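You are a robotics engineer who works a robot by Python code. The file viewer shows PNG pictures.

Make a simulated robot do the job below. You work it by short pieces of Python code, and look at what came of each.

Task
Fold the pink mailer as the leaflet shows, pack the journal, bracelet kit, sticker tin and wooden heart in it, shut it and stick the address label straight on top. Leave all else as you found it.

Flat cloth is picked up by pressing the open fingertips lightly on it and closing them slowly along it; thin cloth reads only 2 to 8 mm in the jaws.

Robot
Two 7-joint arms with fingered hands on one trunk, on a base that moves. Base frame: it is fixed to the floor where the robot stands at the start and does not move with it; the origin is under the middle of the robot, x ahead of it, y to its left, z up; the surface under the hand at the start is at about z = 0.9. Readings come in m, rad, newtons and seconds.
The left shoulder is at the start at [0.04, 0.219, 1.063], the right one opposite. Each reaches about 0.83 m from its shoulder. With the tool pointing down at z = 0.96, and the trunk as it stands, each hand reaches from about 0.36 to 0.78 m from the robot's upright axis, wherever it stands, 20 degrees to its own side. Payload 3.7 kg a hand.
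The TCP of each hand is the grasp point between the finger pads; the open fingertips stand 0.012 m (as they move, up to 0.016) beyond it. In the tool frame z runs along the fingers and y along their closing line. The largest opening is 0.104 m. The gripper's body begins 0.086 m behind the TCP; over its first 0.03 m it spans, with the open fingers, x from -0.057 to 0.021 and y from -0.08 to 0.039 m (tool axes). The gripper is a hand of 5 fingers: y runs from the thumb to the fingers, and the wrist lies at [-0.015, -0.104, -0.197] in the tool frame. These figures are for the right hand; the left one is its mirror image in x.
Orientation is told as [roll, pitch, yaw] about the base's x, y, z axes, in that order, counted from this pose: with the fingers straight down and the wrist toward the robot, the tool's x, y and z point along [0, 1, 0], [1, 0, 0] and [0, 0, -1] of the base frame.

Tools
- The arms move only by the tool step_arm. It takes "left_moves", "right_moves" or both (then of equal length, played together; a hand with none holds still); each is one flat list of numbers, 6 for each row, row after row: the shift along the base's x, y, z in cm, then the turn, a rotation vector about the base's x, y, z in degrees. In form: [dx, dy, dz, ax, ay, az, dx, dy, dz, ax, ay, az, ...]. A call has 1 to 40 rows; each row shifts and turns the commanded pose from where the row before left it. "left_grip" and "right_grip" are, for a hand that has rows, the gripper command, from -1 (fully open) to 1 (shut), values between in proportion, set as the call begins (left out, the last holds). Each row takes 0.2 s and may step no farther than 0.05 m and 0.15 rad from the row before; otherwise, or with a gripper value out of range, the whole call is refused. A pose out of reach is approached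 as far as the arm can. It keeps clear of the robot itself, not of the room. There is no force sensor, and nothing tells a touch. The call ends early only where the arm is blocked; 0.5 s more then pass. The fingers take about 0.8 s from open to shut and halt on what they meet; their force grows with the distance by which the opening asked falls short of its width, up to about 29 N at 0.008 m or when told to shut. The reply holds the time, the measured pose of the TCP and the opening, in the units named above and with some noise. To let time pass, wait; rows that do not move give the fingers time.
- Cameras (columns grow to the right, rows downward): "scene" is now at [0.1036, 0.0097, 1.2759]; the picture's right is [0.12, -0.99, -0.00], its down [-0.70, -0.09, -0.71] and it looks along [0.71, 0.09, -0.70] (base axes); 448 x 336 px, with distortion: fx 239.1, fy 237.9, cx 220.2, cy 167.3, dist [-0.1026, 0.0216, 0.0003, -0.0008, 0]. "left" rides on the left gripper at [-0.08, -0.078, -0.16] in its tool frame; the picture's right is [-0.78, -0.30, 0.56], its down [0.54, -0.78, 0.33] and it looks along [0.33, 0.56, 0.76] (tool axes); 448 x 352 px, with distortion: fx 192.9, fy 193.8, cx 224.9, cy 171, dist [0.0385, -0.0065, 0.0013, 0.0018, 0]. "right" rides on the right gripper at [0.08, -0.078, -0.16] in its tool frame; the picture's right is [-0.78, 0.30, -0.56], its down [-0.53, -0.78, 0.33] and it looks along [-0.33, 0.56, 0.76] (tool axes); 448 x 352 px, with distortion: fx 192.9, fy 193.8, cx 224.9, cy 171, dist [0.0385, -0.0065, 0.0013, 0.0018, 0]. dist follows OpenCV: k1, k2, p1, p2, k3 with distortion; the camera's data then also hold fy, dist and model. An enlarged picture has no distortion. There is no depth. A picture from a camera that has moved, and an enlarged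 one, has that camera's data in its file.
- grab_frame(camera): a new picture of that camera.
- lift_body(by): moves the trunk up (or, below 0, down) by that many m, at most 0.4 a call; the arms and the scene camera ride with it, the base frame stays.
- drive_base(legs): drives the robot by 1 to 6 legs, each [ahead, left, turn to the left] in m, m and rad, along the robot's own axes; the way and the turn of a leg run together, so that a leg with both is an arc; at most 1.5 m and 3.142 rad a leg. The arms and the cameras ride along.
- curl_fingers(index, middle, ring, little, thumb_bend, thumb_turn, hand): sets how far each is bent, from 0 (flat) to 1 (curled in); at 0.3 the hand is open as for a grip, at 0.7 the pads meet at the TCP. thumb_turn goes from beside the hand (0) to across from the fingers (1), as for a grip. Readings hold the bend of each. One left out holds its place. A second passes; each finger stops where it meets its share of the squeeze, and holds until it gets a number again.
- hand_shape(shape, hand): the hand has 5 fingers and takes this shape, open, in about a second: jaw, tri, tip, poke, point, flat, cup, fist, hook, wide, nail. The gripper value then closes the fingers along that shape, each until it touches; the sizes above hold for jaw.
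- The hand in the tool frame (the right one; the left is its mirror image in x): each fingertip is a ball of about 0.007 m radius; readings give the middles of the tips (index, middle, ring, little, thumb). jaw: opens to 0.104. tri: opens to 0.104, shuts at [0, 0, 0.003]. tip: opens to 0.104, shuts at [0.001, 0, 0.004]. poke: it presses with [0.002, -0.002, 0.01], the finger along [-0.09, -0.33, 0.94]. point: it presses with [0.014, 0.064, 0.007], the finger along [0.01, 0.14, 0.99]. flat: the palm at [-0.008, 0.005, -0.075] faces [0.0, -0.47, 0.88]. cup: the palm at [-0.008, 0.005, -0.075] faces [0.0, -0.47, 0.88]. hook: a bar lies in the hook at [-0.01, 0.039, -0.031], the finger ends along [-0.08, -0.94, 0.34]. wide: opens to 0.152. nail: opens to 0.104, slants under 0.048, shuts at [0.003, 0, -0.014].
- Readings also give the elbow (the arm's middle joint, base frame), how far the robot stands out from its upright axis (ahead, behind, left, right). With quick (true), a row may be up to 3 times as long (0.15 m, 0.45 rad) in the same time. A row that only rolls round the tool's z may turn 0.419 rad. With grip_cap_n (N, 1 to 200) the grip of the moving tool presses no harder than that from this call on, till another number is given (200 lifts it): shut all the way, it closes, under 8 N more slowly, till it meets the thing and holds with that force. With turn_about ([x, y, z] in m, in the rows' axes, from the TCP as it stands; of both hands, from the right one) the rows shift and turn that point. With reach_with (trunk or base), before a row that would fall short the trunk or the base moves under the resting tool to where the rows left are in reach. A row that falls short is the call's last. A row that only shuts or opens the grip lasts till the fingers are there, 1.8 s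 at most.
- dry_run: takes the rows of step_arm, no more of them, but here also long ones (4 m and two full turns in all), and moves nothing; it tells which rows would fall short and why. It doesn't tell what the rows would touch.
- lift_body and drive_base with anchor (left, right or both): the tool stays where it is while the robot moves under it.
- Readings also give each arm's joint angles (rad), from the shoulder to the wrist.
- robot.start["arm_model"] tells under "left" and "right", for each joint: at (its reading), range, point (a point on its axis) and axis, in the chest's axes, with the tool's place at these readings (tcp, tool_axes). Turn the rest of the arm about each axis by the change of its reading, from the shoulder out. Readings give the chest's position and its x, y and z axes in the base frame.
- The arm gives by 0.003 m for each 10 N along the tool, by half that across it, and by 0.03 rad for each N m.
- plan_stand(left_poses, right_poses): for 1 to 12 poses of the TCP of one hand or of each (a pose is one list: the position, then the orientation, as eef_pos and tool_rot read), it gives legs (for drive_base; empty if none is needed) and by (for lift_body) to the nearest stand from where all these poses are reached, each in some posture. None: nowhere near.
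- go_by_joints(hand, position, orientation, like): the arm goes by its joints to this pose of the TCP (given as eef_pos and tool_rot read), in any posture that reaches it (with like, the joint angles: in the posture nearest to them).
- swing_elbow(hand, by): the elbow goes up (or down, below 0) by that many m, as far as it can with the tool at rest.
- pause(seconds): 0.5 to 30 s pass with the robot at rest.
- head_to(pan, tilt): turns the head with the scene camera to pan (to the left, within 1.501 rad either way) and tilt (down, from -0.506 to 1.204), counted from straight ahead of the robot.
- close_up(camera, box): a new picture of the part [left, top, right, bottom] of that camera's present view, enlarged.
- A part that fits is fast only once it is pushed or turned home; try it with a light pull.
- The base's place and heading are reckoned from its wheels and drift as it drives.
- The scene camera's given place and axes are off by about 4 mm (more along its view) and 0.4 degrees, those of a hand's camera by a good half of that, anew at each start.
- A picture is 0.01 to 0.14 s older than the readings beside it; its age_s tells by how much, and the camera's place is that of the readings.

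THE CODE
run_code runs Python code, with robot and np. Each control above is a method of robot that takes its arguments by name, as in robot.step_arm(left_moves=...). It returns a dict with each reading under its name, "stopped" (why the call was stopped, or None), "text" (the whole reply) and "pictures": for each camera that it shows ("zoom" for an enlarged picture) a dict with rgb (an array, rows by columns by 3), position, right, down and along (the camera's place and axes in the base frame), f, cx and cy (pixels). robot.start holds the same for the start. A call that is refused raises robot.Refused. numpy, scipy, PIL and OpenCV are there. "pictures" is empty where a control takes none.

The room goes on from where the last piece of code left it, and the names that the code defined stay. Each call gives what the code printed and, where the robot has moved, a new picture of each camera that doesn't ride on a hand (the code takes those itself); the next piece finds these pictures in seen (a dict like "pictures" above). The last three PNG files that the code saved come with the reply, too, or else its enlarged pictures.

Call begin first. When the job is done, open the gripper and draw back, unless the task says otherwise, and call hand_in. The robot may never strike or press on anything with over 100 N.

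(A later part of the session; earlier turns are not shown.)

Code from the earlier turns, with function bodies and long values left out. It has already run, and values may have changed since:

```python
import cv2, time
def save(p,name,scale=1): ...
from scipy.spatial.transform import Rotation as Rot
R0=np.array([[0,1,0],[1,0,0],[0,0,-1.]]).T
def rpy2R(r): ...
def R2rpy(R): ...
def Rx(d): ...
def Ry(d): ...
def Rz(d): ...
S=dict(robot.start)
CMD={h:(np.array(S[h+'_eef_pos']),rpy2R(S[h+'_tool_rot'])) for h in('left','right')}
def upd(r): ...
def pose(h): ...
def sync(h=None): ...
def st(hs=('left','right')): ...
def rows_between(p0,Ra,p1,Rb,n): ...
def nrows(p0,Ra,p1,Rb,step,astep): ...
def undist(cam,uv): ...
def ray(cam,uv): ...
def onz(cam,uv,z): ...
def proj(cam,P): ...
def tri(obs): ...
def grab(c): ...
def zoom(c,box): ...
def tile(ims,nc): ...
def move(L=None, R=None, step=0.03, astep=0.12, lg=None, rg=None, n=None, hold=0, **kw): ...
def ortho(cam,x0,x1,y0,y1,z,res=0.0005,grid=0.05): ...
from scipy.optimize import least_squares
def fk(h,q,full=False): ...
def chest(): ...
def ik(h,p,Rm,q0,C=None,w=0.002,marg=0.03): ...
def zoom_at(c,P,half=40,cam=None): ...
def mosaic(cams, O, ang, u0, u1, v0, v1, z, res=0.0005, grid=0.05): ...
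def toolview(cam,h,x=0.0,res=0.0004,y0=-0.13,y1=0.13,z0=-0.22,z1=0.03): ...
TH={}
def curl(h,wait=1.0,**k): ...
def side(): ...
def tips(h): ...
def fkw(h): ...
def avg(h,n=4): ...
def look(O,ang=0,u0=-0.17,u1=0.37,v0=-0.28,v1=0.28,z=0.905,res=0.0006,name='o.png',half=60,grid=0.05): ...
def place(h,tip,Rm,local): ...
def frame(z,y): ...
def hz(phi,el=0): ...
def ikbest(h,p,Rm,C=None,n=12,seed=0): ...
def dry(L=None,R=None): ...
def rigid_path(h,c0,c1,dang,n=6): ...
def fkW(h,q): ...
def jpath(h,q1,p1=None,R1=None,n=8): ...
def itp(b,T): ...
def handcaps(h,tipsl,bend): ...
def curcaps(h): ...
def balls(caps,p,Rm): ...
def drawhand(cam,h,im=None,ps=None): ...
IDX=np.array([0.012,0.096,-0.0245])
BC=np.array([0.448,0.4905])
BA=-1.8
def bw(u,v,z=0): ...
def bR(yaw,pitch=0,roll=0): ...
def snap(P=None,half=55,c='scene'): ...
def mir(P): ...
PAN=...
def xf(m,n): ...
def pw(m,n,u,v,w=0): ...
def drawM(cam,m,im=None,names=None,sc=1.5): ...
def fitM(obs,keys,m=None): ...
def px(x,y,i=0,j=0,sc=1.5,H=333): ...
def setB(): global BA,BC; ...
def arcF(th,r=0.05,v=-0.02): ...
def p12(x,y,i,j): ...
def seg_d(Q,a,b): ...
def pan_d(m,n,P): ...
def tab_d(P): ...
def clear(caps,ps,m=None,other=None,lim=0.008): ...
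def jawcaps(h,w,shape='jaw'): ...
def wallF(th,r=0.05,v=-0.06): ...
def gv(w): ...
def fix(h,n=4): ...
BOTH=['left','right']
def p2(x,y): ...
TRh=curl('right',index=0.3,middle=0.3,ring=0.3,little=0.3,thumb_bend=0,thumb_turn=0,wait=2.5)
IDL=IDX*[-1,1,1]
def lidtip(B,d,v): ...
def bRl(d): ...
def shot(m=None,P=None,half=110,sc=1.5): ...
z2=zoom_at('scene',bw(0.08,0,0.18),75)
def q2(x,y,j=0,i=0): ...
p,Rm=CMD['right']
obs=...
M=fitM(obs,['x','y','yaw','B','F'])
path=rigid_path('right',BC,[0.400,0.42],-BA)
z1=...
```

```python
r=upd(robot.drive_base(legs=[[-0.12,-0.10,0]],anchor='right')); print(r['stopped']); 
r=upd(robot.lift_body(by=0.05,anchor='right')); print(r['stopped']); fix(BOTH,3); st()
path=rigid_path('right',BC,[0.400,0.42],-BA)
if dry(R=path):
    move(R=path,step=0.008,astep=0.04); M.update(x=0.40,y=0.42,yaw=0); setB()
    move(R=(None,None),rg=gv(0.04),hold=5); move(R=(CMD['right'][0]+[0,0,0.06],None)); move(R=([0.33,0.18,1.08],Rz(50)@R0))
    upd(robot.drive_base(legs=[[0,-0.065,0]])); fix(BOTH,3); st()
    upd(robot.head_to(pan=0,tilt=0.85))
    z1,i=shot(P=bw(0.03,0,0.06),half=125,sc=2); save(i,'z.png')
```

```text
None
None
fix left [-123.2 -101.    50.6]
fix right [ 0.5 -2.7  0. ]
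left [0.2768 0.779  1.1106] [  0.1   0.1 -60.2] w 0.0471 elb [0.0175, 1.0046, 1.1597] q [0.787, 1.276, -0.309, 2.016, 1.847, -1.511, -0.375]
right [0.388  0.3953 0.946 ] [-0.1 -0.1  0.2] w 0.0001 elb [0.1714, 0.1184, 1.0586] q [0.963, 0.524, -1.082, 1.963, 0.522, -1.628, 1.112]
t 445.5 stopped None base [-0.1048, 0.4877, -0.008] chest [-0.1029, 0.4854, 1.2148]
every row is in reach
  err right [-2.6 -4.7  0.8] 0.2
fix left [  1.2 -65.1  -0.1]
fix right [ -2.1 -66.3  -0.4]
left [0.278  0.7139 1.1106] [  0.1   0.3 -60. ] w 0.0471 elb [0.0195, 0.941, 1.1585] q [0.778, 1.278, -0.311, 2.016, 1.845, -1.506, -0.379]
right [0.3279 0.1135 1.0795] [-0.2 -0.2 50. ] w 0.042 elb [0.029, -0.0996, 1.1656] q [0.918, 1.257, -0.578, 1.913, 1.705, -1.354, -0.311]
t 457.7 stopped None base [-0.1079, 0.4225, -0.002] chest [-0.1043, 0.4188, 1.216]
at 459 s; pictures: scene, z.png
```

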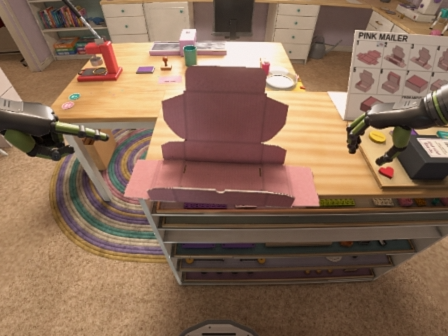

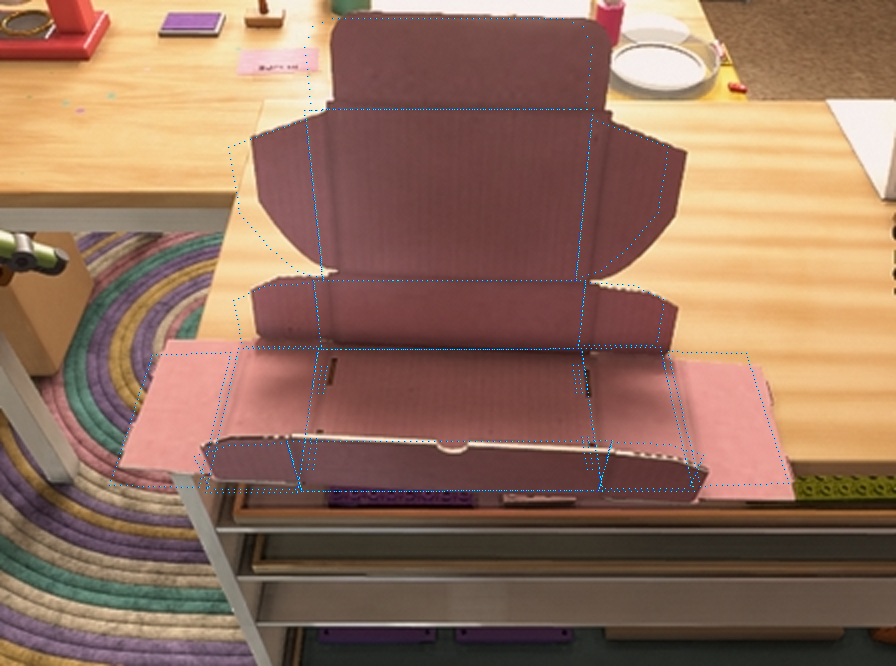

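```python
def cut_edges():
    E=[]
    for n,(par,hp,ax,pl) in PAN.items():
        pl=np.array(pl)
        for a,b in zip(pl,np.roll(pl,-1,0)):
            k=max(1,int(np.linalg.norm(b-a)/0.005)); d=(b-a)/np.linalg.norm(b-a)
            for s in (np.arange(k)+.5)/k:
                q=a+s*(b-a); shared=False
                for n2,(par2,hp2,ax2,pl2) in PAN.items():
                    if n2!=n and (par2==n or par==n2):
                        pl2=np.array(pl2)
                        if min(seg_d(q[None],a2,b2)[0] for a2,b2 in zip(pl2,np.roll(pl2,-1,0)))<1e-4: shared=True
                if not shared: E.append((n,q,d))
    for a in(1,-1):
        for b in(1,-1):
            for uu in np.linspace(0.027,0.049,5):
                for vv in (0.1055,0.110): E.append(('base',np.array([a*uu,b*vv]),np.array([1.,0])))
    return E
EDG=cut_edges(); EN=np.array([e[0] for e in EDG]); EQ=np.array([np.r_[e[1],-0.001] for e in EDG]); ED=np.array([np.r_[e[2],0] for e in EDG])
def epts(m):
    P=np.zeros_like(EQ);D=P.copy()
    for n in PAN:
        k=EN==n
        if k.any(): Rm,t=xf(m,n); P[k]=EQ[k]@Rm.T+t; D[k]=ED[k]@Rm.T
    return P,D
def visible(m,cam,P,hb):
    C=cam['position']; vis=(P-C)@cam['along']>0.04
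    for n in PAN:
        Rm,t=xf(m,n); Q=(P-t)@Rm; c=(C-t)@Rm
        with np.errstate(all='ignore'): s=(c[2]+0.001)/(c[2]-Q[:,2])
        X=c[:2]+s[:,None]*(Q[:,:2]-c[:2]); pl=np.array(PAN[n][3])
        cr=np.array([(b-a)[0]*(X-a)[:,1]-(b-a)[1]*(X-a)[:,0] for a,b in zip(pl,np.roll(pl,-1,0))])
        ins=(cr>=0).all(0)|(cr<=0).all(0)
        vis&=~(ins&(s>0)&((1-s)*np.linalg.norm(P-C,axis=1)>0.004)&(EN!=n))
    for Q,r in hb:
        keep=np.linalg.norm(Q-C,axis=1)>r+0.015; Q=Q[keep];r=r[keep]
        d=P-C; t=np.clip(((Q-C)@d.T)/(d*d).sum(1),0,1); dist=np.linalg.norm((Q-C)[:,None]-t[...,None]*d[None],axis=2)
        vis&=(dist>r[:,None]+0.004).all(0)
    return vis
def armballs():
    hb=[]
    for h in BOTH:
        Q,r,N=balls(curcaps(h),*pose(h)); c,Rc=chest(); pts=c+fk(h,S[h+'_joint angles'],True)[2]@Rc.T
        A=np.r_[np.linspace(pts[3],pts[5],12),np.linspace(pts[1],pts[3],10)]
        hb.append((np.r_[Q,A],np.r_[np.where(N=='cam',0.02,r),np.full(len(A),0.048)]))
    return hb
def tag(c): c['hb']=armballs(); return c
def autofit(cams,keys,m=None,wins=(0.012,0.008,0.005,0.003,0.003),verbose=True):
    m=dict(m or M); sc=np.array([0.001 if k in('x','y','z') else 1 for k in keys])
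    G=[cv2.GaussianBlur(np.log(c['rgb'].astype(np.float32)+25),(0,0),0.9) for c in cams]
    for w in wins:
        P,D=epts(m); con=[]
        for c,g in zip(cams,G):
            v=visible(m,c,P,c.get('hb') or armballs()); uv=proj(c,P); H,W=g.shape[:2]
            dist=np.linalg.norm(P-c['position'],axis=1); tn=proj(c,P+D*0.001)-uv; L=np.linalg.norm(tn,axis=1); ppm=c['f']/dist
            v&=(uv[:,0]>4)&(uv[:,0]<W-5)&(uv[:,1]>4)&(uv[:,1]<H-5)&(L>0.25*ppm*0.001)
            idx=np.where(v)[0]
            if len(idx)==0: continue
            tn=tn[idx]/L[idx,None]; nr=np.c_[-tn[:,1],tn[:,0]]; ss=np.linspace(-1,1,41)
            off=ss[None]*np.maximum(w*ppm[idx],2.5)[:,None]; X=uv[idx,None]+off[...,None]*nr[:,None]
            def smp(X): return cv2.remap(g,X[...,0].astype(np.float32),X[...,1].astype(np.float32),cv2.INTER_LINEAR,borderMode=cv2.BORDER_REPLICATE)
            gr=0
            for tt in(-2,0,2): gr=gr+smp(X+nr[:,None]+tt*tn[:,None])-smp(X-nr[:,None]+tt*tn[:,None])
            gr=np.linalg.norm(gr,axis=2)/3; sco=np.minimum(gr,0.35+0.3*gr)*(1-0.4*ss[None]**2); j=sco.argmax(1); s=gr[np.arange(len(j)),j]
            ok=(s>0.07)&(j>0)&(j<40); con.append((c,idx[ok],X[np.arange(len(j)),j][ok],nr[ok],ppm[idx][ok],np.minimum(s[ok]/0.2,1)))
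        def f(x):
            mm=dict(m); mm.update({k:m[k]+x[i]*sc[i] for i,k in enumerate(keys)}); P,_=epts(mm)
            return np.concatenate([((proj(c,P[i])-X)*nr).sum(1)/pm*1000*wt for c,i,X,nr,pm,wt in con]+[0.03*x])
        s=least_squares(f,np.zeros(len(keys)),loss='cauchy',f_scale=max(1.0,w*200),max_nfev=15)
        m.update({k:float(m[k]+s.x[i]*sc[i]) for i,k in enumerate(keys)})
    if verbose: print({k:round(m[k],4 if k in('x','y','z') else 1) for k in keys},'n',len(s.fun),'med',np.median(np.abs(s.fun)).round(2))
    return m
def views(cams=('scene','left','right'),P=None,size=0.24):
    out=[]; P=bw(0.02,0,0.05) if P is None else P
    for c in cams:
        g=grab(c); d=np.linalg.norm(P-g['position']); out.append(tag(zoom_at(c,P,min(size/d*g['f'],g['rgb'].shape[1]/2),g)))
    return out
tag(z1)
m=dict(M,x=0.401,y=0.411,yaw=-3.2)
m=autofit([z1],['x','y','yaw','B','F','lid'],m)
V=views(); m2=autofit(V,['x','y','yaw','B','F','lid'],m)
save(tile([drawM(z,m2) for z in [z1]+V],2),'t.png')
```

```text
{'x': 0.4007, 'y': 0.4141, 'yaw': -3.7, 'B': 76.6, 'F': 84.4, 'lid': -2.4} n 527 med 0.44
{'x': 0.3971, 'y': 0.4142, 'yaw': -3.8, 'B': 74.4, 'F': 86.1, 'lid': 1.1} n 832 med 0.93
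at 459 s; pictures: t.png
```

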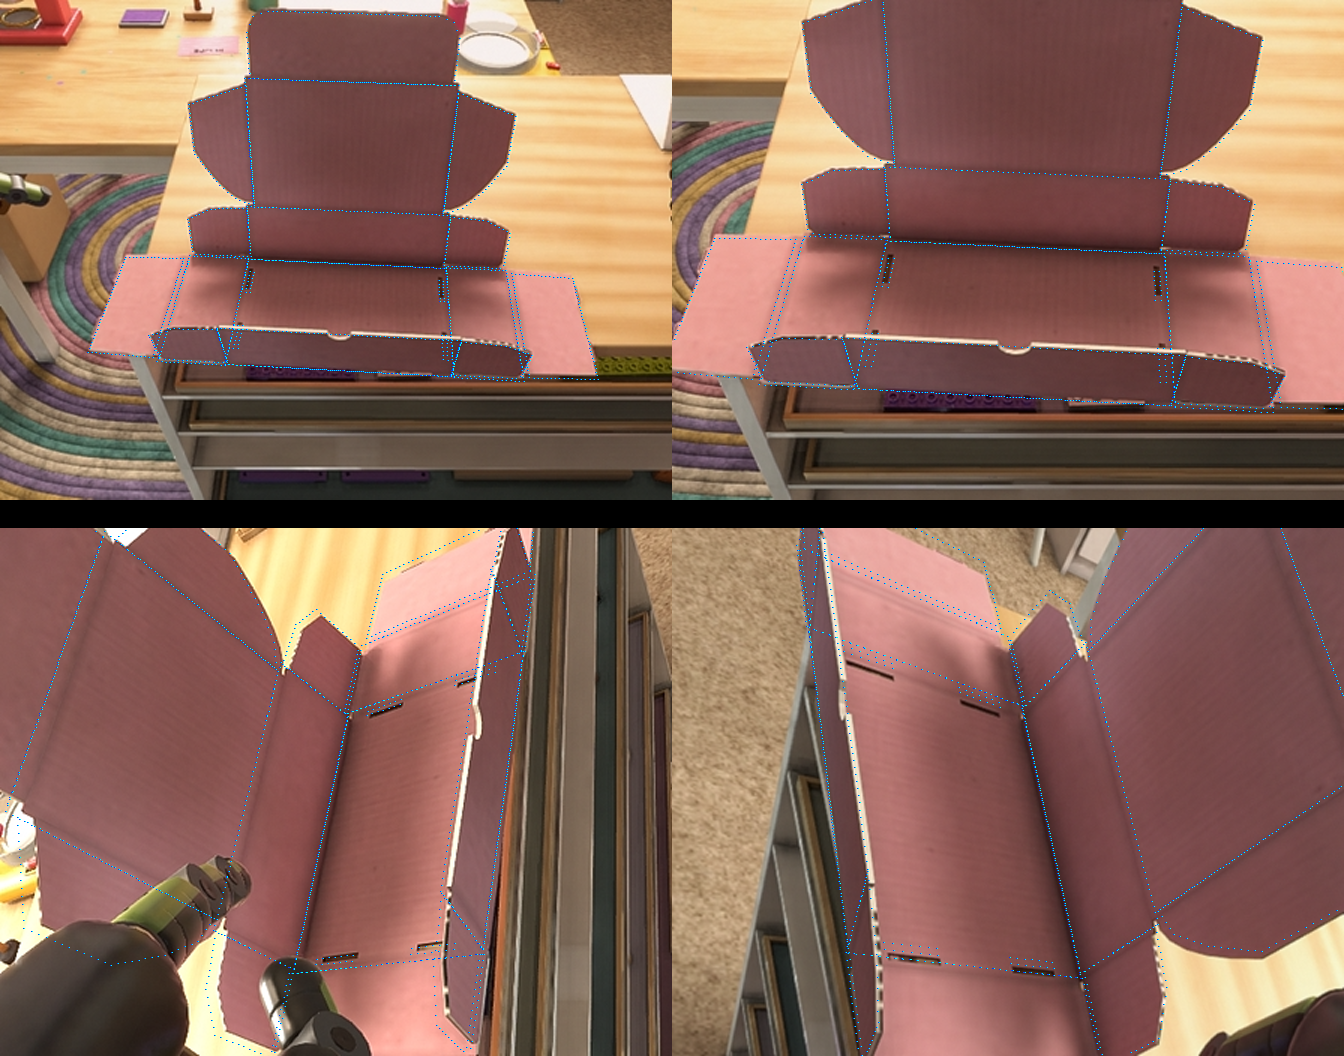

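```python
CAL=[]
def addviews():
    for c,z in zip(('scene','left','right'),views(size=0.27)): z['name']=c; CAL.append(z)
addviews()
move(L=([0.25,0.66,1.13],Rz(-35)@R0),R=([0.25,0.18,1.13],Rz(35)@R0)); upd(robot.pause(seconds=1)); addviews()
move(L=([0.42,0.75,1.06],Rz(-85)@Ry(-10)@R0),R=([0.40,0.08,1.08],Rz(85)@Ry(-10)@R0)); upd(robot.pause(seconds=1)); addviews()
save(tile([drawM(z,m2,sc=1.1) for z in CAL],3),'t.png')
```

```text
at 465 s; pictures: scene, t.png
```

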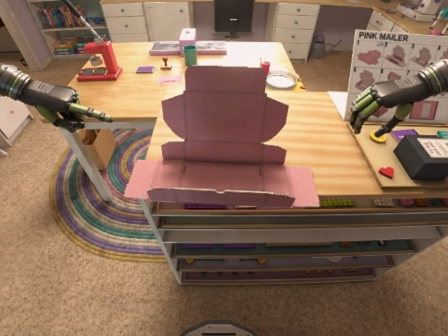

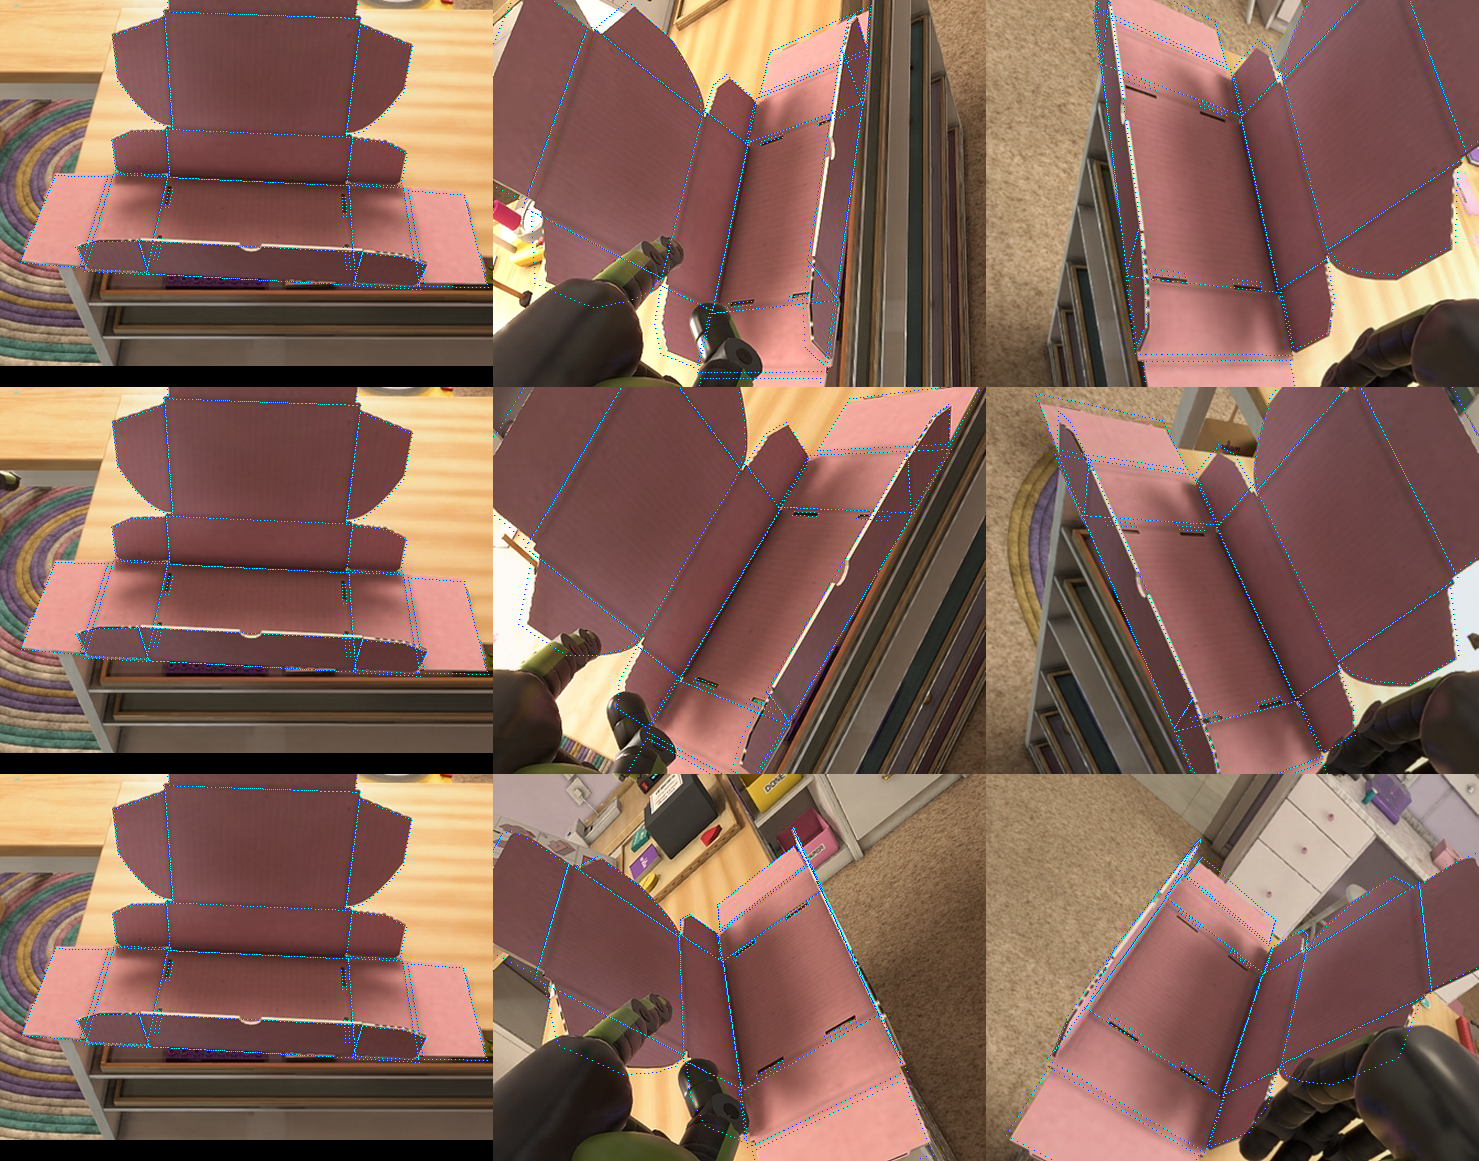

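```python
def corr(c,d):
    A=np.c_[c['right'],c['down'],c['along']]; A2=A@Rot.from_rotvec(np.radians(d[3:])).as_matrix()
    o=dict(c); o.update(position=c['position']+A@(np.array(d[:3])/1000),right=A2[:,0],down=A2[:,1],along=A2[:,2]); return o
def eptsk(m):
    P,D=epts(m); o=np.array([m['x'],m['y'],m['z']]); return o+(P-o)*(1+m.get('k',0)/100),D
keys=['x','y','z','yaw','B','F','lid','k','tuck']; m=dict(m2,k=0.0); sc=np.array([0.001 if k in('x','y','z') else 1 for k in keys])
names=['scene','left','right']; OFF=np.zeros((3,6)); PRI=np.array([[4,4,6,.4,.4,.4],[2.3,2.3,3,.23,.23,.23],[2.3,2.3,3,.23,.23,.23]])
G=[cv2.GaussianBlur(np.log(c['rgb'].astype(np.float32)+25),(0,0),0.9) for c in CAL]
for w in (0.012,0.01,0.007,0.005,0.004,0.003,0.003):
    P,D=eptsk(m); con=[]
    for c0,g in zip(CAL,G):
        c=corr(c0,OFF[names.index(c0['name'])])
        v=visible(m,c,epts(m)[0],c['hb']); uv=proj(c,P); H,W=g.shape[:2]
        dist=np.linalg.norm(P-c['position'],axis=1); tn=proj(c,P+D*0.001)-uv; L=np.linalg.norm(tn,axis=1); ppm=c['f']/dist
        v&=(uv[:,0]>4)&(uv[:,0]<W-5)&(uv[:,1]>4)&(uv[:,1]<H-5)&(L>0.25*ppm*0.001); idx=np.where(v)[0]
        tn=tn[idx]/L[idx,None]; nr=np.c_[-tn[:,1],tn[:,0]]; ss=np.linspace(-1,1,41)
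        off=ss[None]*np.maximum(w*ppm[idx],2.5)[:,None]; X=uv[idx,None]+off[...,None]*nr[:,None]
        smp=lambda X: cv2.remap(g,X[...,0].astype(np.float32),X[...,1].astype(np.float32),cv2.INTER_LINEAR,borderMode=cv2.BORDER_REPLICATE)
        gr=sum(smp(X+nr[:,None]+tt*tn[:,None])-smp(X-nr[:,None]+tt*tn[:,None]) for tt in(-2,0,2))
        gr=np.linalg.norm(gr,axis=2)/3; sco=np.minimum(gr,0.35+0.3*gr)*(1-0.4*ss[None]**2); j=sco.argmax(1); s=gr[np.arange(len(j)),j]
        ok=(s>0.07)&(j>0)&(j<40); con.append((c0,idx[ok],X[np.arange(len(j)),j][ok],nr[ok],ppm[idx][ok],np.minimum(s[ok]/0.2,1)))
    fs=max(1.0,w*250)
    def f(x):
        mm=dict(m); mm.update({k:m[k]+x[i]*sc[i] for i,k in enumerate(keys)}); P,_=eptsk(mm); O=OFF+x[len(keys):].reshape(3,6)
        r=np.concatenate([((proj(corr(c,O[names.index(c['name'])]),P[i])-X)*nr).sum(1)/pm*1000*wt for c,i,X,nr,pm,wt in con])
        r=np.sign(r)*fs*np.sqrt(np.log1p((r/fs)**2))
        return np.r_[r/5,(O/PRI).ravel(),(mm['z']-0.903)/0.001]
    s=least_squares(f,np.zeros(len(keys)+18),max_nfev=12)
    m.update({k:float(m[k]+s.x[i]*sc[i]) for i,k in enumerate(keys)}); OFF=OFF+s.x[len(keys):].reshape(3,6)
    print(w,{k:round(m[k],4) for k in keys},np.median(np.abs(s.fun))*5)
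print(OFF)
```

```text
0.012 {'x': 0.3947, 'y': 0.4107, 'z': 0.9028, 'yaw': -3.5134, 'B': 76.2716, 'F': 86.192, 'lid': -1.2954, 'k': -0.9406, 'tuck': 1.4331} 0.9557947001510556
0.01 {'x': 0.3951, 'y': 0.4106, 'z': 0.9027, 'yaw': -3.4693, 'B': 76.4401, 'F': 85.9407, 'lid': -1.3614, 'k': -0.91, 'tuck': 1.7698} 0.8121458165108026
0.007 {'x': 0.3954, 'y': 0.4107, 'z': 0.9026, 'yaw': -3.4642, 'B': 76.5293, 'F': 85.8127, 'lid': -1.4202, 'k': -0.919, 'tuck': 1.6352} 0.7037934400183989
0.005 {'x': 0.3956, 'y': 0.4109, 'z': 0.9026, 'yaw': -3.4626, 'B': 76.646, 'F': 85.6439, 'lid': -1.5272, 'k': -0.9688, 'tuck': 1.5965} 0.6241983176472198
0.004 {'x': 0.3958, 'y': 0.4109, 'z': 0.9027, 'yaw': -3.4627, 'B': 76.7083, 'F': 85.5487, 'lid': -1.6041, 'k': -1.0048, 'tuck': 1.724} 0.5508561864233257
0.003 {'x': 0.3959, 'y': 0.4109, 'z': 0.9027, 'yaw': -3.4633, 'B': 76.7544, 'F': 85.4995, 'lid': -1.655, 'k': -1.021, 'tuck': 1.7297} 0.5021928433759084
0.003 {'x': 0.3959, 'y': 0.4109, 'z': 0.9027, 'yaw': -3.4599, 'B': 76.7872, 'F': 85.4824, 'lid': -1.7096, 'k': -1.0259, 'tuck': 1.7654} 0.5083479758201208
[[ 1.0843  0.3896  5.6561 -0.3322  0.1543 -0.1241]
 [-1.3806 -0.7204 -2.4243  0.043  -0.0864  0.1069]
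 [ 0.1239 -1.389  -2.0537  0.0857 -0.0589 -0.0811]]
at 465 s; pictures: none, as the robot has not moved
```

```python
KS=0.99
def grab(c): return corr(robot.grab_frame(camera=c)['pictures'][c],OFF[names.index(c)])
def zoom(c,box): return corr(robot.close_up(camera=c,box=[int(x) for x in box])['pictures']['zoom'],OFF[names.index(c)])
PAN0=dict(PAN)
PAN={n:(p,None if hp is None else tuple(KS*np.array(hp)),ax,[tuple(KS*np.array(q)) for q in pl]) for n,(p,hp,ax,pl) in PAN0.items()}
EQ[:,:2]*=KS
def pw(m,n,u,v,w=0):
    Rm,t=xf(m,n); return Rm@np.array([KS*u,KS*v,w])+t
M.update({k:m[k] for k in('x','y','yaw','B','F','lid','tuck')}); M['z']=0.9027; setB()
V=views(); M=autofit(V,['x','y','yaw','B','F','lid'],wins=(0.005,0.003,0.003))
upd(robot.pause(seconds=30))
V=views(); M=autofit(V,['x','y','yaw','B','F','lid'],wins=(0.005,0.003,0.003)); setB()
```

```text
{'x': 0.3962, 'y': 0.4107, 'yaw': -3.5, 'B': 77.3, 'F': 85.7, 'lid': -2.1} n 1157 med 0.51
{'x': 0.3962, 'y': 0.4107, 'yaw': -3.4, 'B': 77.4, 'F': 85.6, 'lid': -2.3} n 1149 med 0.5
at 495 s; pictures: scene, 547_zoom.png, 549_zoom.png, 551_zoom.png
```

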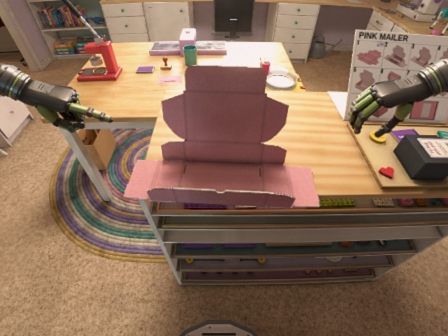

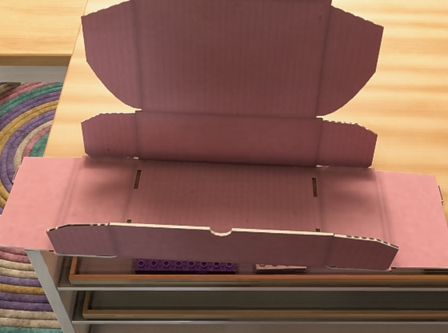

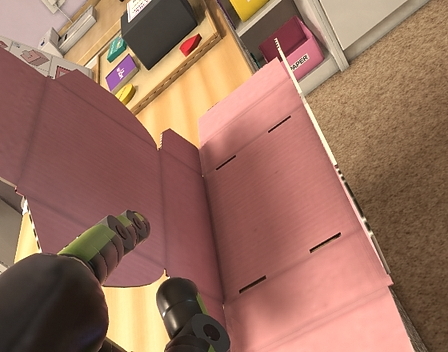

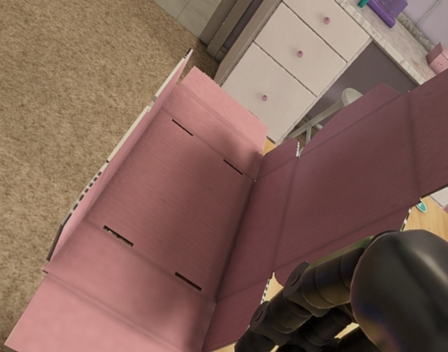

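```python
def blank(): save(np.zeros((8,8,3),np.uint8),'b.png')
move(L=([0.36,0.76,1.08],Rz(-85)@Ry(-10)@R0),R=([0.33,0.16,1.10],Rz(50)@R0))
upd(robot.drive_base(legs=[[0.08,0,0]])); fix(BOTH,3)
V=views(); M=autofit(V,['x','y','yaw','B','F','lid']); setB()
curl('right',index=0.3,middle=0.3,ring=0.3,little=0.3,thumb_bend=0,thumb_turn=0,wait=2.5)
Rh=place('right',bw(0.01,-0.005,0.002),bR(30,-8),TRh[1]); print(clear(curcaps('right'),Rh,dict(M,B=130,lid=8)))
BB=[(66,0.10,0.06),(80,0.10,0.06),(92,0.10,0.06),(104,0.10,0.06),(116,0.10,0.06),(124,0.10,0.06),(131,0.10,0.06)]
LP=[]
for b,pt in zip(BB,(-15,-15,-15,-10,-5,0,0)):
    t,m=lidtip(*b); ps=place('left',t,bR(-115,pt),IDL); LP.append(ps); print(b,clear(curcaps('left'),ps,m,(curcaps('right'),Rh),0.004))
pre=[place('left',bw(0.16,0.24,0.11),bR(-115,-15),IDL),place('left',bw(0.14,0.12,0.10),bR(-115,-15),IDL)]
for ps in pre: print(clear(curcaps('left'),ps))
dry(L=pre+LP); dry(R=[(Rh[0]+[0,0,0.10],Rh[1]),Rh]); print(clear(curcaps('right'),(Rh[0]+[0,0,0.10],Rh[1]))); blank()
```

```text
fix left [79.7 -0.5  0.4]
fix right [82.7  0.   2.3]
{'x': 0.3968, 'y': 0.4111, 'yaw': -3.5, 'B': 76.6, 'F': 86.2, 'lid': -1.7} n 1141 med 0.6
{'tab:t1': -4, 'tab:t2': -1, 'tab:t0': -3, 'base:t1': -6, 'base:t2': -3, 'base:f1': 6, 'base:t0': -5, 'base:f0': 8, 'F:th': 5, 'lid:wrist': -1, 'lid:f3': -9, 'lid:f1': 1, 'lid:palm': -13, 'lid:f2': -4, 'tuck:wrist': -14}
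(66, 0.1, 0.06) {'lid:t0': 1}
(80, 0.1, 0.06) {'lid:t0': 1}
(92, 0.1, 0.06) {'lid:t0': 1}
(104, 0.1, 0.06) {'lid:t0': 1}
(116, 0.1, 0.06) {'lid:t0': 1}
(124, 0.1, 0.06) {'lid:t0': 1}
(131, 0.1, 0.06) {'lid:t0': 1}
{}
{}
left hand would fall short: row 1, 2, 3, 4 (row 1: joint 6 at its end (1 is at the shoulder); short by 0.108 m and 0.279 rad; another posture of the arm reaches the last pose; with reach_with the robot looks for a place from which the rows are in reach)
every row is in reach
{}
at 506 s; pictures: scene, b.png
```

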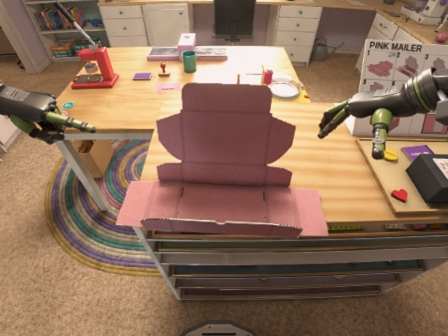

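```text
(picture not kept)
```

```python
def mincl(caps,ps,m,skip=(),other=None):
    c=clear(caps,ps,m,other,0.03); c={k:v for k,v in c.items() if not any(k.startswith(s) for s in skip)}
    k=min(c,key=c.get) if c else None
    return (c[k],k) if c else (30,None)
res=[]
T=TRh.copy()
for tn,th in (('aside',TH[(0,0)]),('mid',np.array([0.0484,0.043,-0.0522]))):
  T[4]=th; cp=handcaps('right',T,[0.3]*4+[0,0])
  for yaw in (0,30,60,90):
    for pt in (-10,-20,-30):
      for u in (-0.015,0.0,0.015):
        for v in (-0.07,-0.03):
          ps=place('right',bw(u,v,0.008),bR(yaw,pt),TRh[1])
          res.append((mincl(cp,ps,dict(M,B=125,lid=5),('tab:t','tab:f','base:t','base:f','sR:t','sR:f')),tn,yaw,pt,u,v))
res.sort(key=lambda r:-r[0][0])
for r in res[:14]: print(r)
for ps in (pre[0],LP[0],LP[-1]):
    print(ikbest('left',*ps)[:3])
st()
```

```text
((15, 'F:palm'), 'aside', 0, -10, 0.0, -0.07)
((15, 'F:palm'), 'aside', 0, -10, 0.0, -0.03)
((9, 'F:palm'), 'aside', 0, -10, -0.015, -0.07)
((9, 'F:palm'), 'aside', 0, -10, -0.015, -0.03)
((9, 'F:palm'), 'aside', 30, -10, -0.015, -0.07)
((9, 'F:palm'), 'aside', 30, -10, -0.015, -0.03)
((8, 'F:th'), 'aside', 0, -10, 0.015, -0.07)
((8, 'F:th'), 'aside', 0, -10, 0.015, -0.03)
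((7, 'dR:palm'), 'aside', 30, -10, 0.0, -0.07)
((7, 'lid:palm'), 'aside', 30, -10, 0.0, -0.03)
((3, 'F:palm'), 'aside', 0, -20, 0.015, -0.07)
((3, 'F:palm'), 'aside', 0, -20, 0.015, -0.03)
((0, 'F:palm'), 'aside', 0, -20, 0.0, -0.07)
((0, 'F:palm'), 'aside', 0, -20, 0.0, -0.03)
[]
[]
[(np.float64(0.69), array([ 1.54,  0.59, -1.73,  1.27, -0.89,  1.32,  1.61]), array([0.29, 0.8 , 1.2 ])), (np.float64(0.22), array([ 1.03,  0.45, -0.79,  1.27,  1.59, -1.79, -1.36]), array([0.28, 0.76, 1.08])), (np.float64(0.13), array([ 0.97,  0.39, -0.65,  1.27,  1.48, -1.87, -1.37]), array([0.27, 0.75, 1.06]))]
left [0.4395 0.7595 1.08  ] [ -0.2 -10.1 -85.1] w 0.0471 elb [0.1826, 0.8943, 1.1249] q [0.955, 0.972, -0.405, 1.361, 1.895, -1.812, -1.105]
right [0.4135 0.1596 1.1004] [ 0.1 -0.1 50. ] w 0.1545 elb [0.151, -0.0841, 1.1574] q [1.038, 1.129, -0.614, 1.963, 1.63, -1.438, -0.138]
t 505.5 stopped None base [-0.0237, 0.4162, 0.001] chest [-0.0204, 0.419, 1.2171]
at 506 s; pictures: none, as the robot has not moved
```

```python
Rh=place('right',bw(0.0,-0.02,0.002),bR(5,-10),TRh[1])
upd(robot.swing_elbow(hand='left',by=0.10)); 
for dl in (110,105,100):
    LP=[];cl=[]
    for b,pt in zip(BB,(-10,-10,-10,-8,-4,0,0)):
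        t,m=lidtip(*b); ps=place('left',t,bR(-dl,pt),IDL); LP.append(ps); cl.append(mincl(curcaps('left'),ps,m,('lid:t0','lid:f0'),(curcaps('right'),Rh)))
    pre=[place('left',bw(0.115,0.22,0.11),bR(-dl,-10),IDL),place('left',bw(0.12,0.12,0.10),bR(-dl,-10),IDL)]
    print(dl,cl,[mincl(curcaps('left'),ps,M) for ps in pre])
    if dry(L=pre+LP): break
dry(R=[(Rh[0]+[0,0,0.10],Rh[1]),Rh]); st(['left'])
```

```text
110 [(10, 'dL:t4'), (11, 'dL:t4'), (11, 'dL:t4'), (11, 'dL:t4'), (13, 'dL:t4'), (15, 'dL:t4'), (15, 'dL:t4')] [(30, None), (15, 'dL:t0')]
left hand would fall short: row 1, 2, 3 (row 1: the arm is stretched; short by 0.046 m and 0.122 rad; another posture of the arm reaches the last pose; with reach_with the robot looks for a place from which the rows are in reach)
105 [(5, 'dL:t4'), (5, 'dL:t4'), (5, 'dL:t4'), (6, 'dL:th'), (8, 'dL:th'), (11, 'dL:t4'), (12, 'dL:t4')] [(30, None), (15, 'dL:t0')]
left hand would fall short: row 1, 2 (row 1: the arm is stretched; short by 0.032 m and 0.07 rad; another posture of the arm reaches the last pose; with reach_with the robot looks for a place from which the rows are in reach)
100 [(0, 'dL:th'), (-1, 'dL:th'), (-1, 'dL:th'), (-1, 'dL:th'), (2, 'dL:th'), (7, 'dL:th'), (8, 'dL:th')] [(30, None), (14, 'dL:f0')]
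left hand would fall short: row 1 (row 1: the arm is stretched; short by 0.015 m and 0.035 rad; another posture of the arm reaches the last pose; with reach_with the robot looks for a place from which the rows are in reach)
every row is in reach
left [0.4392 0.7598 1.0804] [ -0.1 -10.1 -85.1] w 0.0471 elb [0.1518, 0.9278, 1.2213] q [1.597, 1.199, -1.475, 1.361, 2.351, -1.473, -1.312]
t 507.5 stopped None base [-0.0237, 0.4162, 0.003] chest [-0.0207, 0.4191, 1.2174]
at 507 s; pictures: scene
```

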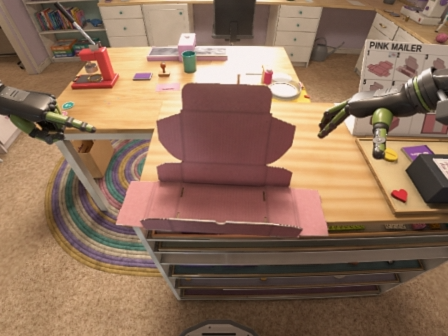

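```python
upd(robot.drive_base(legs=[[0.01,0.07,-0.25]])); fix(BOTH,3); upd(robot.head_to(pan=0.1,tilt=0.85))
V=views(); M=autofit(V,['x','y','yaw','B','F','lid']); setB()
Rh=place('right',bw(0.0,-0.02,0.002),bR(5,-10),TRh[1]); dl=108
LP=[place('left',lidtip(*b)[0],bR(-dl,pt),IDL) for b,pt in zip(BB,(-10,-10,-10,-8,-4,0,0))]
pre=[place('left',bw(0.115,0.22,0.11),bR(-dl,-10),IDL),place('left',bw(0.12,0.12,0.10),bR(-dl,-10),IDL)]
pR=[(Rh[0]+[-0.02,-0.08,0.12],Rh[1]),(Rh[0]+[0,0,0.10],Rh[1]),(Rh[0]+[0,0,0.012],Rh[1])]
if dry(L=pre+LP) and dry(R=pR+[Rh]):
    move(R=pR); move(R=Rh,step=0.004); move(L=pre+LP[:1]); move(L=LP[1:6],step=0.008)
    V=views(('scene','left')); m=autofit(V,['x','y','yaw','B','lid'],dict(M,B=120,lid=5)); save(tile([drawM(z,m) for z in V],2),'t.png')
```

```text
fix left [ 90.7 -58.7   0.6]
fix right [-58.4 -31.5   0.2]
{'x': 0.3966, 'y': 0.4108, 'yaw': -3.5, 'B': 76.7, 'F': 85.8, 'lid': -1.4} n 1014 med 0.58
every row is in reach
right hand would fall short: row 1, 2 (row 1: joint 4 at its end (1 is at the shoulder); short by 0.061 m and 0.175 rad; another posture of the arm reaches the last pose; with reach_with the robot looks for a place from which the rows are in reach)
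at 512 s; pictures: scene, 581_zoom.png, 583_zoom.png, 585_zoom.png
```

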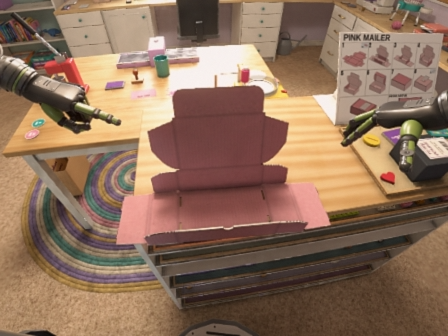

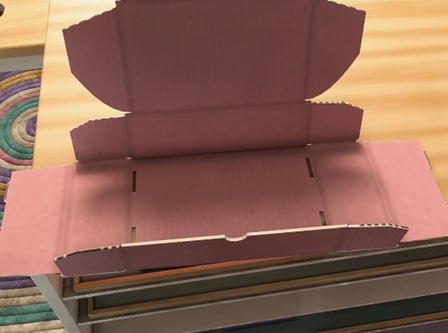

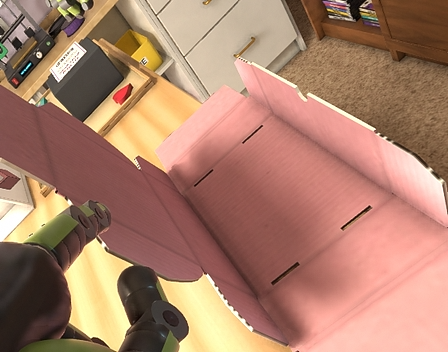

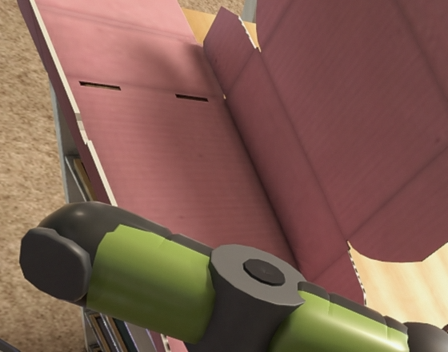

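```python
Rh=place('right',bw(0.0,-0.02,0.002),bR(12,-10),TRh[1])
pR=[place('right',bw(0.0,-0.09,0.125),bR(40,-5),TRh[1]),place('right',bw(0.0,-0.02,0.09),bR(25,-8),TRh[1]),(Rh[0]+[0,0,0.012],Rh[1])]
print([mincl(curcaps('right'),ps,M,('base','tab')) for ps in pR],mincl(curcaps('right'),Rh,dict(M,B=125,lid=5),('base','tab')))
if dry(R=pR+[Rh]):
    move(R=pR); move(R=Rh,step=0.004); move(L=pre+LP[:1]); move(L=LP[1:6],step=0.008)
    V=views(('scene','left')); m=autofit(V,['x','y','yaw','B','lid'],dict(M,B=120,lid=5)); save(tile([drawM(z,m) for z in V],2),'t.png')
else: blank()
```

```text
[(30, None), (30, None), (20, 'F:palm')] (10, 'F:palm')
every row is in reach
  err right [-0.1  2.   4.5] 1.2
{'x': 0.3977, 'y': 0.4105, 'yaw': -3.1, 'B': 126.9, 'lid': 0.2} n 585 med 0.79
at 523 s; pictures: scene, t.png
```

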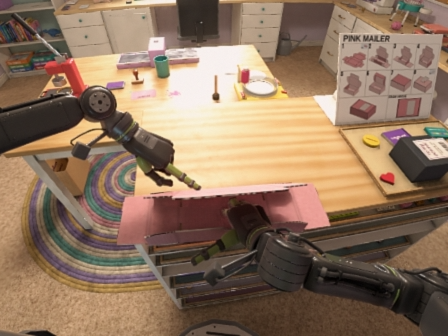

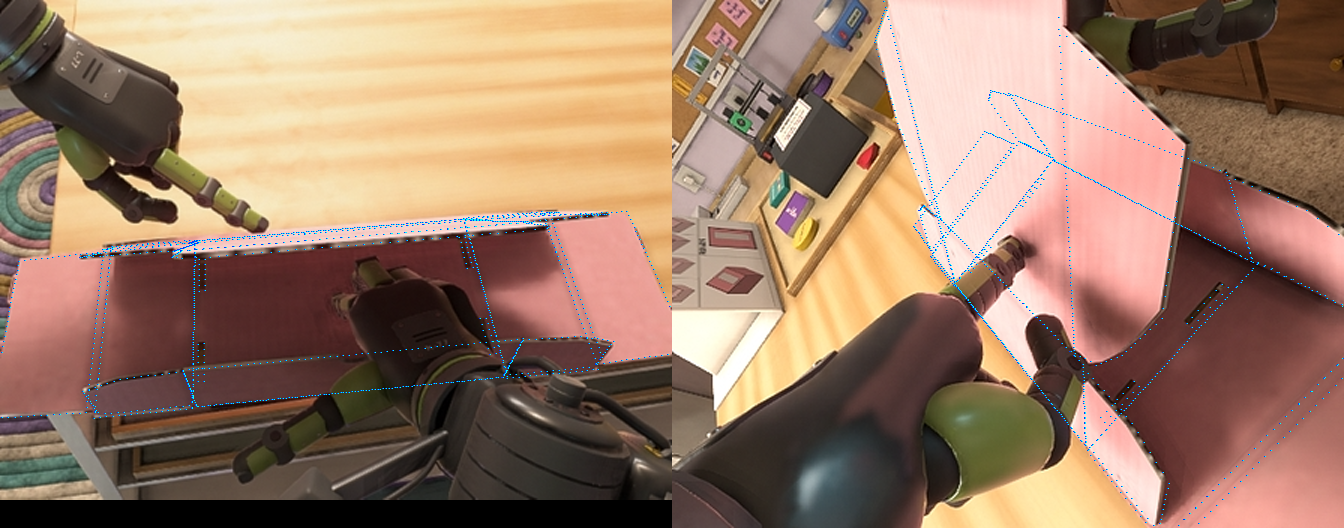

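```python
upd(robot.pause(seconds=2))
move(L=LP[4::-1],step=0.008)
V=views(('scene','left')); M=autofit(V,['x','y','yaw','B','lid'],dict(M,B=92,lid=0),wins=(0.02,0.012,0.008,0.005,0.003,0.003))
upd(robot.pause(seconds=25))
V=views(('scene','left')); M=autofit(V,['x','y','yaw','B','lid','F']); save(tile([drawM(z,M) for z in V],2),'t.png')
```

```text
{'x': 0.3971, 'y': 0.4105, 'yaw': -3.2, 'B': 93.4, 'lid': 0.4} n 622 med 0.46
{'x': 0.3977, 'y': 0.4104, 'yaw': -3.2, 'B': 93.6, 'lid': 0.3, 'F': 85.4} n 622 med 0.45
at 554 s; pictures: scene, t.png
```

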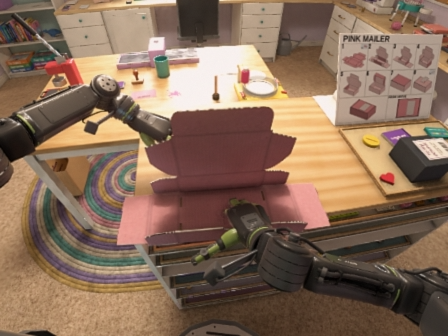

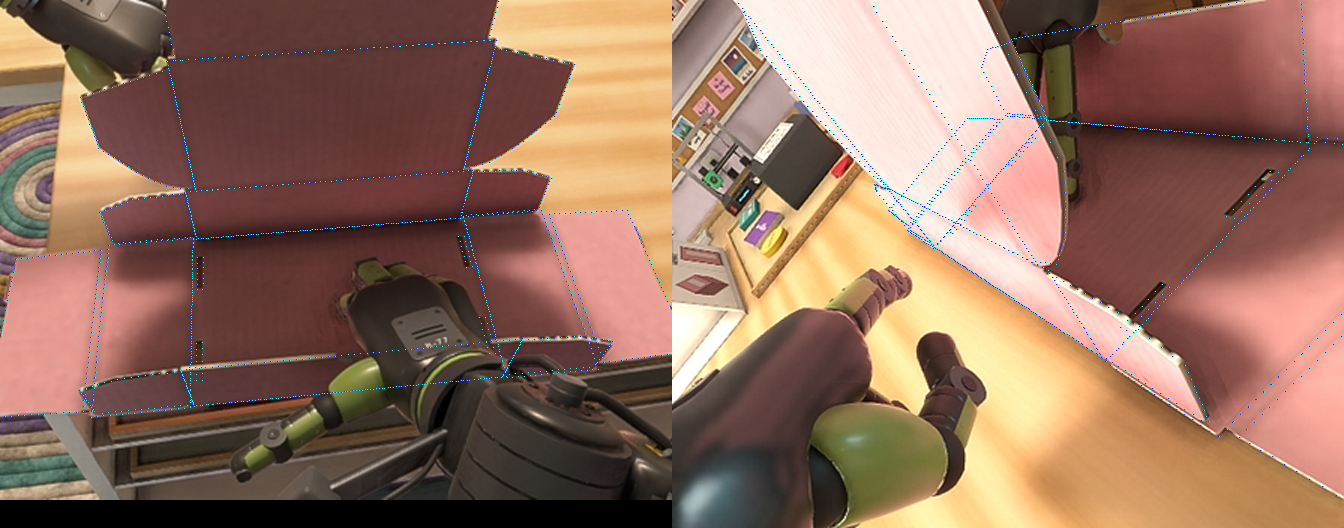

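```python
setB()
def lidin(B,d=0.10,v=0.06):
    m=dict(M,B=B,lid=0); return pw(m,'lid',0.0725+d,v,0.0075),m
Rl=bR(-60,-5)
pre=[place('left',bw(0.115,0.22,0.11),bR(-108,-10),IDL),place('left',bw(0.03,0.22,0.13),bR(-75,-5),IDL),place('left',bw(0.03,0.09,0.12),Rl,IDL)]
LQ=[place('left',lidin(b)[0],Rl,IDL) for b in (98,90,80,70,62,56)]
oth=(curcaps('right'),CMD['right'])
print([mincl(curcaps('left'),ps,M,(),oth) for ps in pre],[mincl(curcaps('left'),ps,lidin(b)[1],('lid:t0','lid:f0'),oth) for ps,b in zip(LQ,(98,90,80,70,62,56))])
if dry(L=pre+LQ):
    move(L=pre+LQ[:1]); move(L=LQ[1:4],step=0.008)
    V=views(('scene','left')); m=autofit(V,['x','y','yaw','B','lid'],dict(M,B=70,lid=0))
    move(L=LQ[2::-1],step=0.008)
    V=views(('scene','left')); M=autofit(V,['x','y','yaw','B','lid'],dict(M,B=88,lid=0),wins=(0.02,0.012,0.008,0.005,0.003,0.003)); save(tile([drawM(z,M) for z in V],2),'t.png')
else: blank()
```

```text
[(30, None), (30, None), (15, 'dL:palm')] [(-14, 'dL:palm'), (-12, 'dL:palm'), (-7, 'dL:palm'), (-2, 'dL:f3'), (0, 'dL:f3'), (1, 'dL:f3')]
every row is in reach
{'x': 0.3977, 'y': 0.4102, 'yaw': -3.5, 'B': 71.3, 'lid': -4.0} n 567 med 0.8
{'x': 0.3975, 'y': 0.4105, 'yaw': -3.5, 'B': 80.1, 'lid': -3.4} n 509 med 0.59
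at 562 s; pictures: scene, t.png
```

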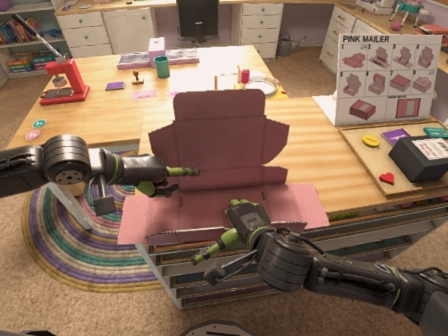

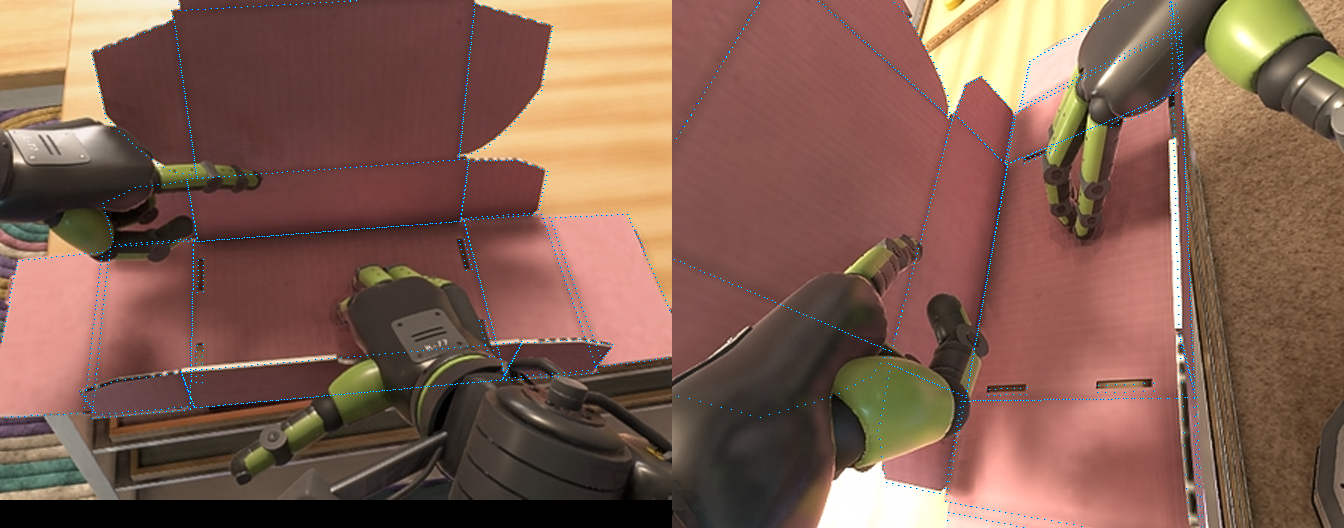

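```python
move(L=[pre[2],pre[1]])
V=views(('scene','left')); M=autofit(V,['x','y','yaw','B','lid','F','dL']); setB()
IX={'left':IDL,'right':IDX}; OTH={'left':'right','right':'left'}
def earpath(h,ear,es,yaws,pitch=0,hh=0.034,r=0.05,m0=None):
    sg=1 if h=='left' else -1; su=1 if ear[1]=='B' else -1; out=[];cl=[]
    for e,yw in zip(es,yaws):
        m=dict(m0 or M); m[ear]=e
        t=pw(m,ear,su*(0.0725+hh),sg*(0.112+r),-0.0095); ps=place(h,t,bR(-sg*yw,pitch),IX[h]); out.append(ps)
        m[ear]=max(e,M[ear])
        cl.append(mincl(curcaps(h),ps,m,(ear+':t0',ear+':f0'),(curcaps(OTH[h]),CMD[OTH[h]])))
    return out,cl
es=[-14,0,20,40,60,80,100,115,125]
for yaws in ([100,100,95,90,85,80,75,70,70],[95,95,90,85,80,75,70,65,60]):
    pB,cl=earpath('left','eBL',es,yaws); print(cl)
for yaws in ([60,60,60,65,70,75,80,85,90],):
    pF,cl=earpath('left','eFL',es,yaws); print(cl)
blank()
```

```text
{'x': 0.3967, 'y': 0.4108, 'yaw': -3.6, 'B': 78.9, 'lid': -1.8, 'F': 86.2, 'dL': -1.3} n 703 med 0.51
[(25, 'tab:t0'), (27, 'tab:t0'), (28, 'sL:t0'), (30, None), (30, None), (30, None), (30, None), (30, None), (27, 'dL:palm')]
[(25, 'tab:t0'), (27, 'tab:t0'), (28, 'sL:t0'), (30, None), (30, None), (30, None), (30, None), (30, None), (30, None)]
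[(30, None), (28, 'sL:t0'), (28, 'sL:t0'), (29, 'sL:t0'), (30, 'sL:t0'), (30, None), (30, None), (30, None), (30, None)]
at 564 s; pictures: scene, b.png
```

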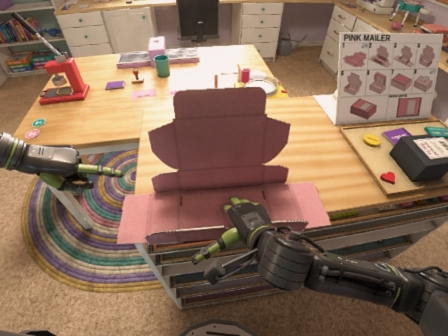

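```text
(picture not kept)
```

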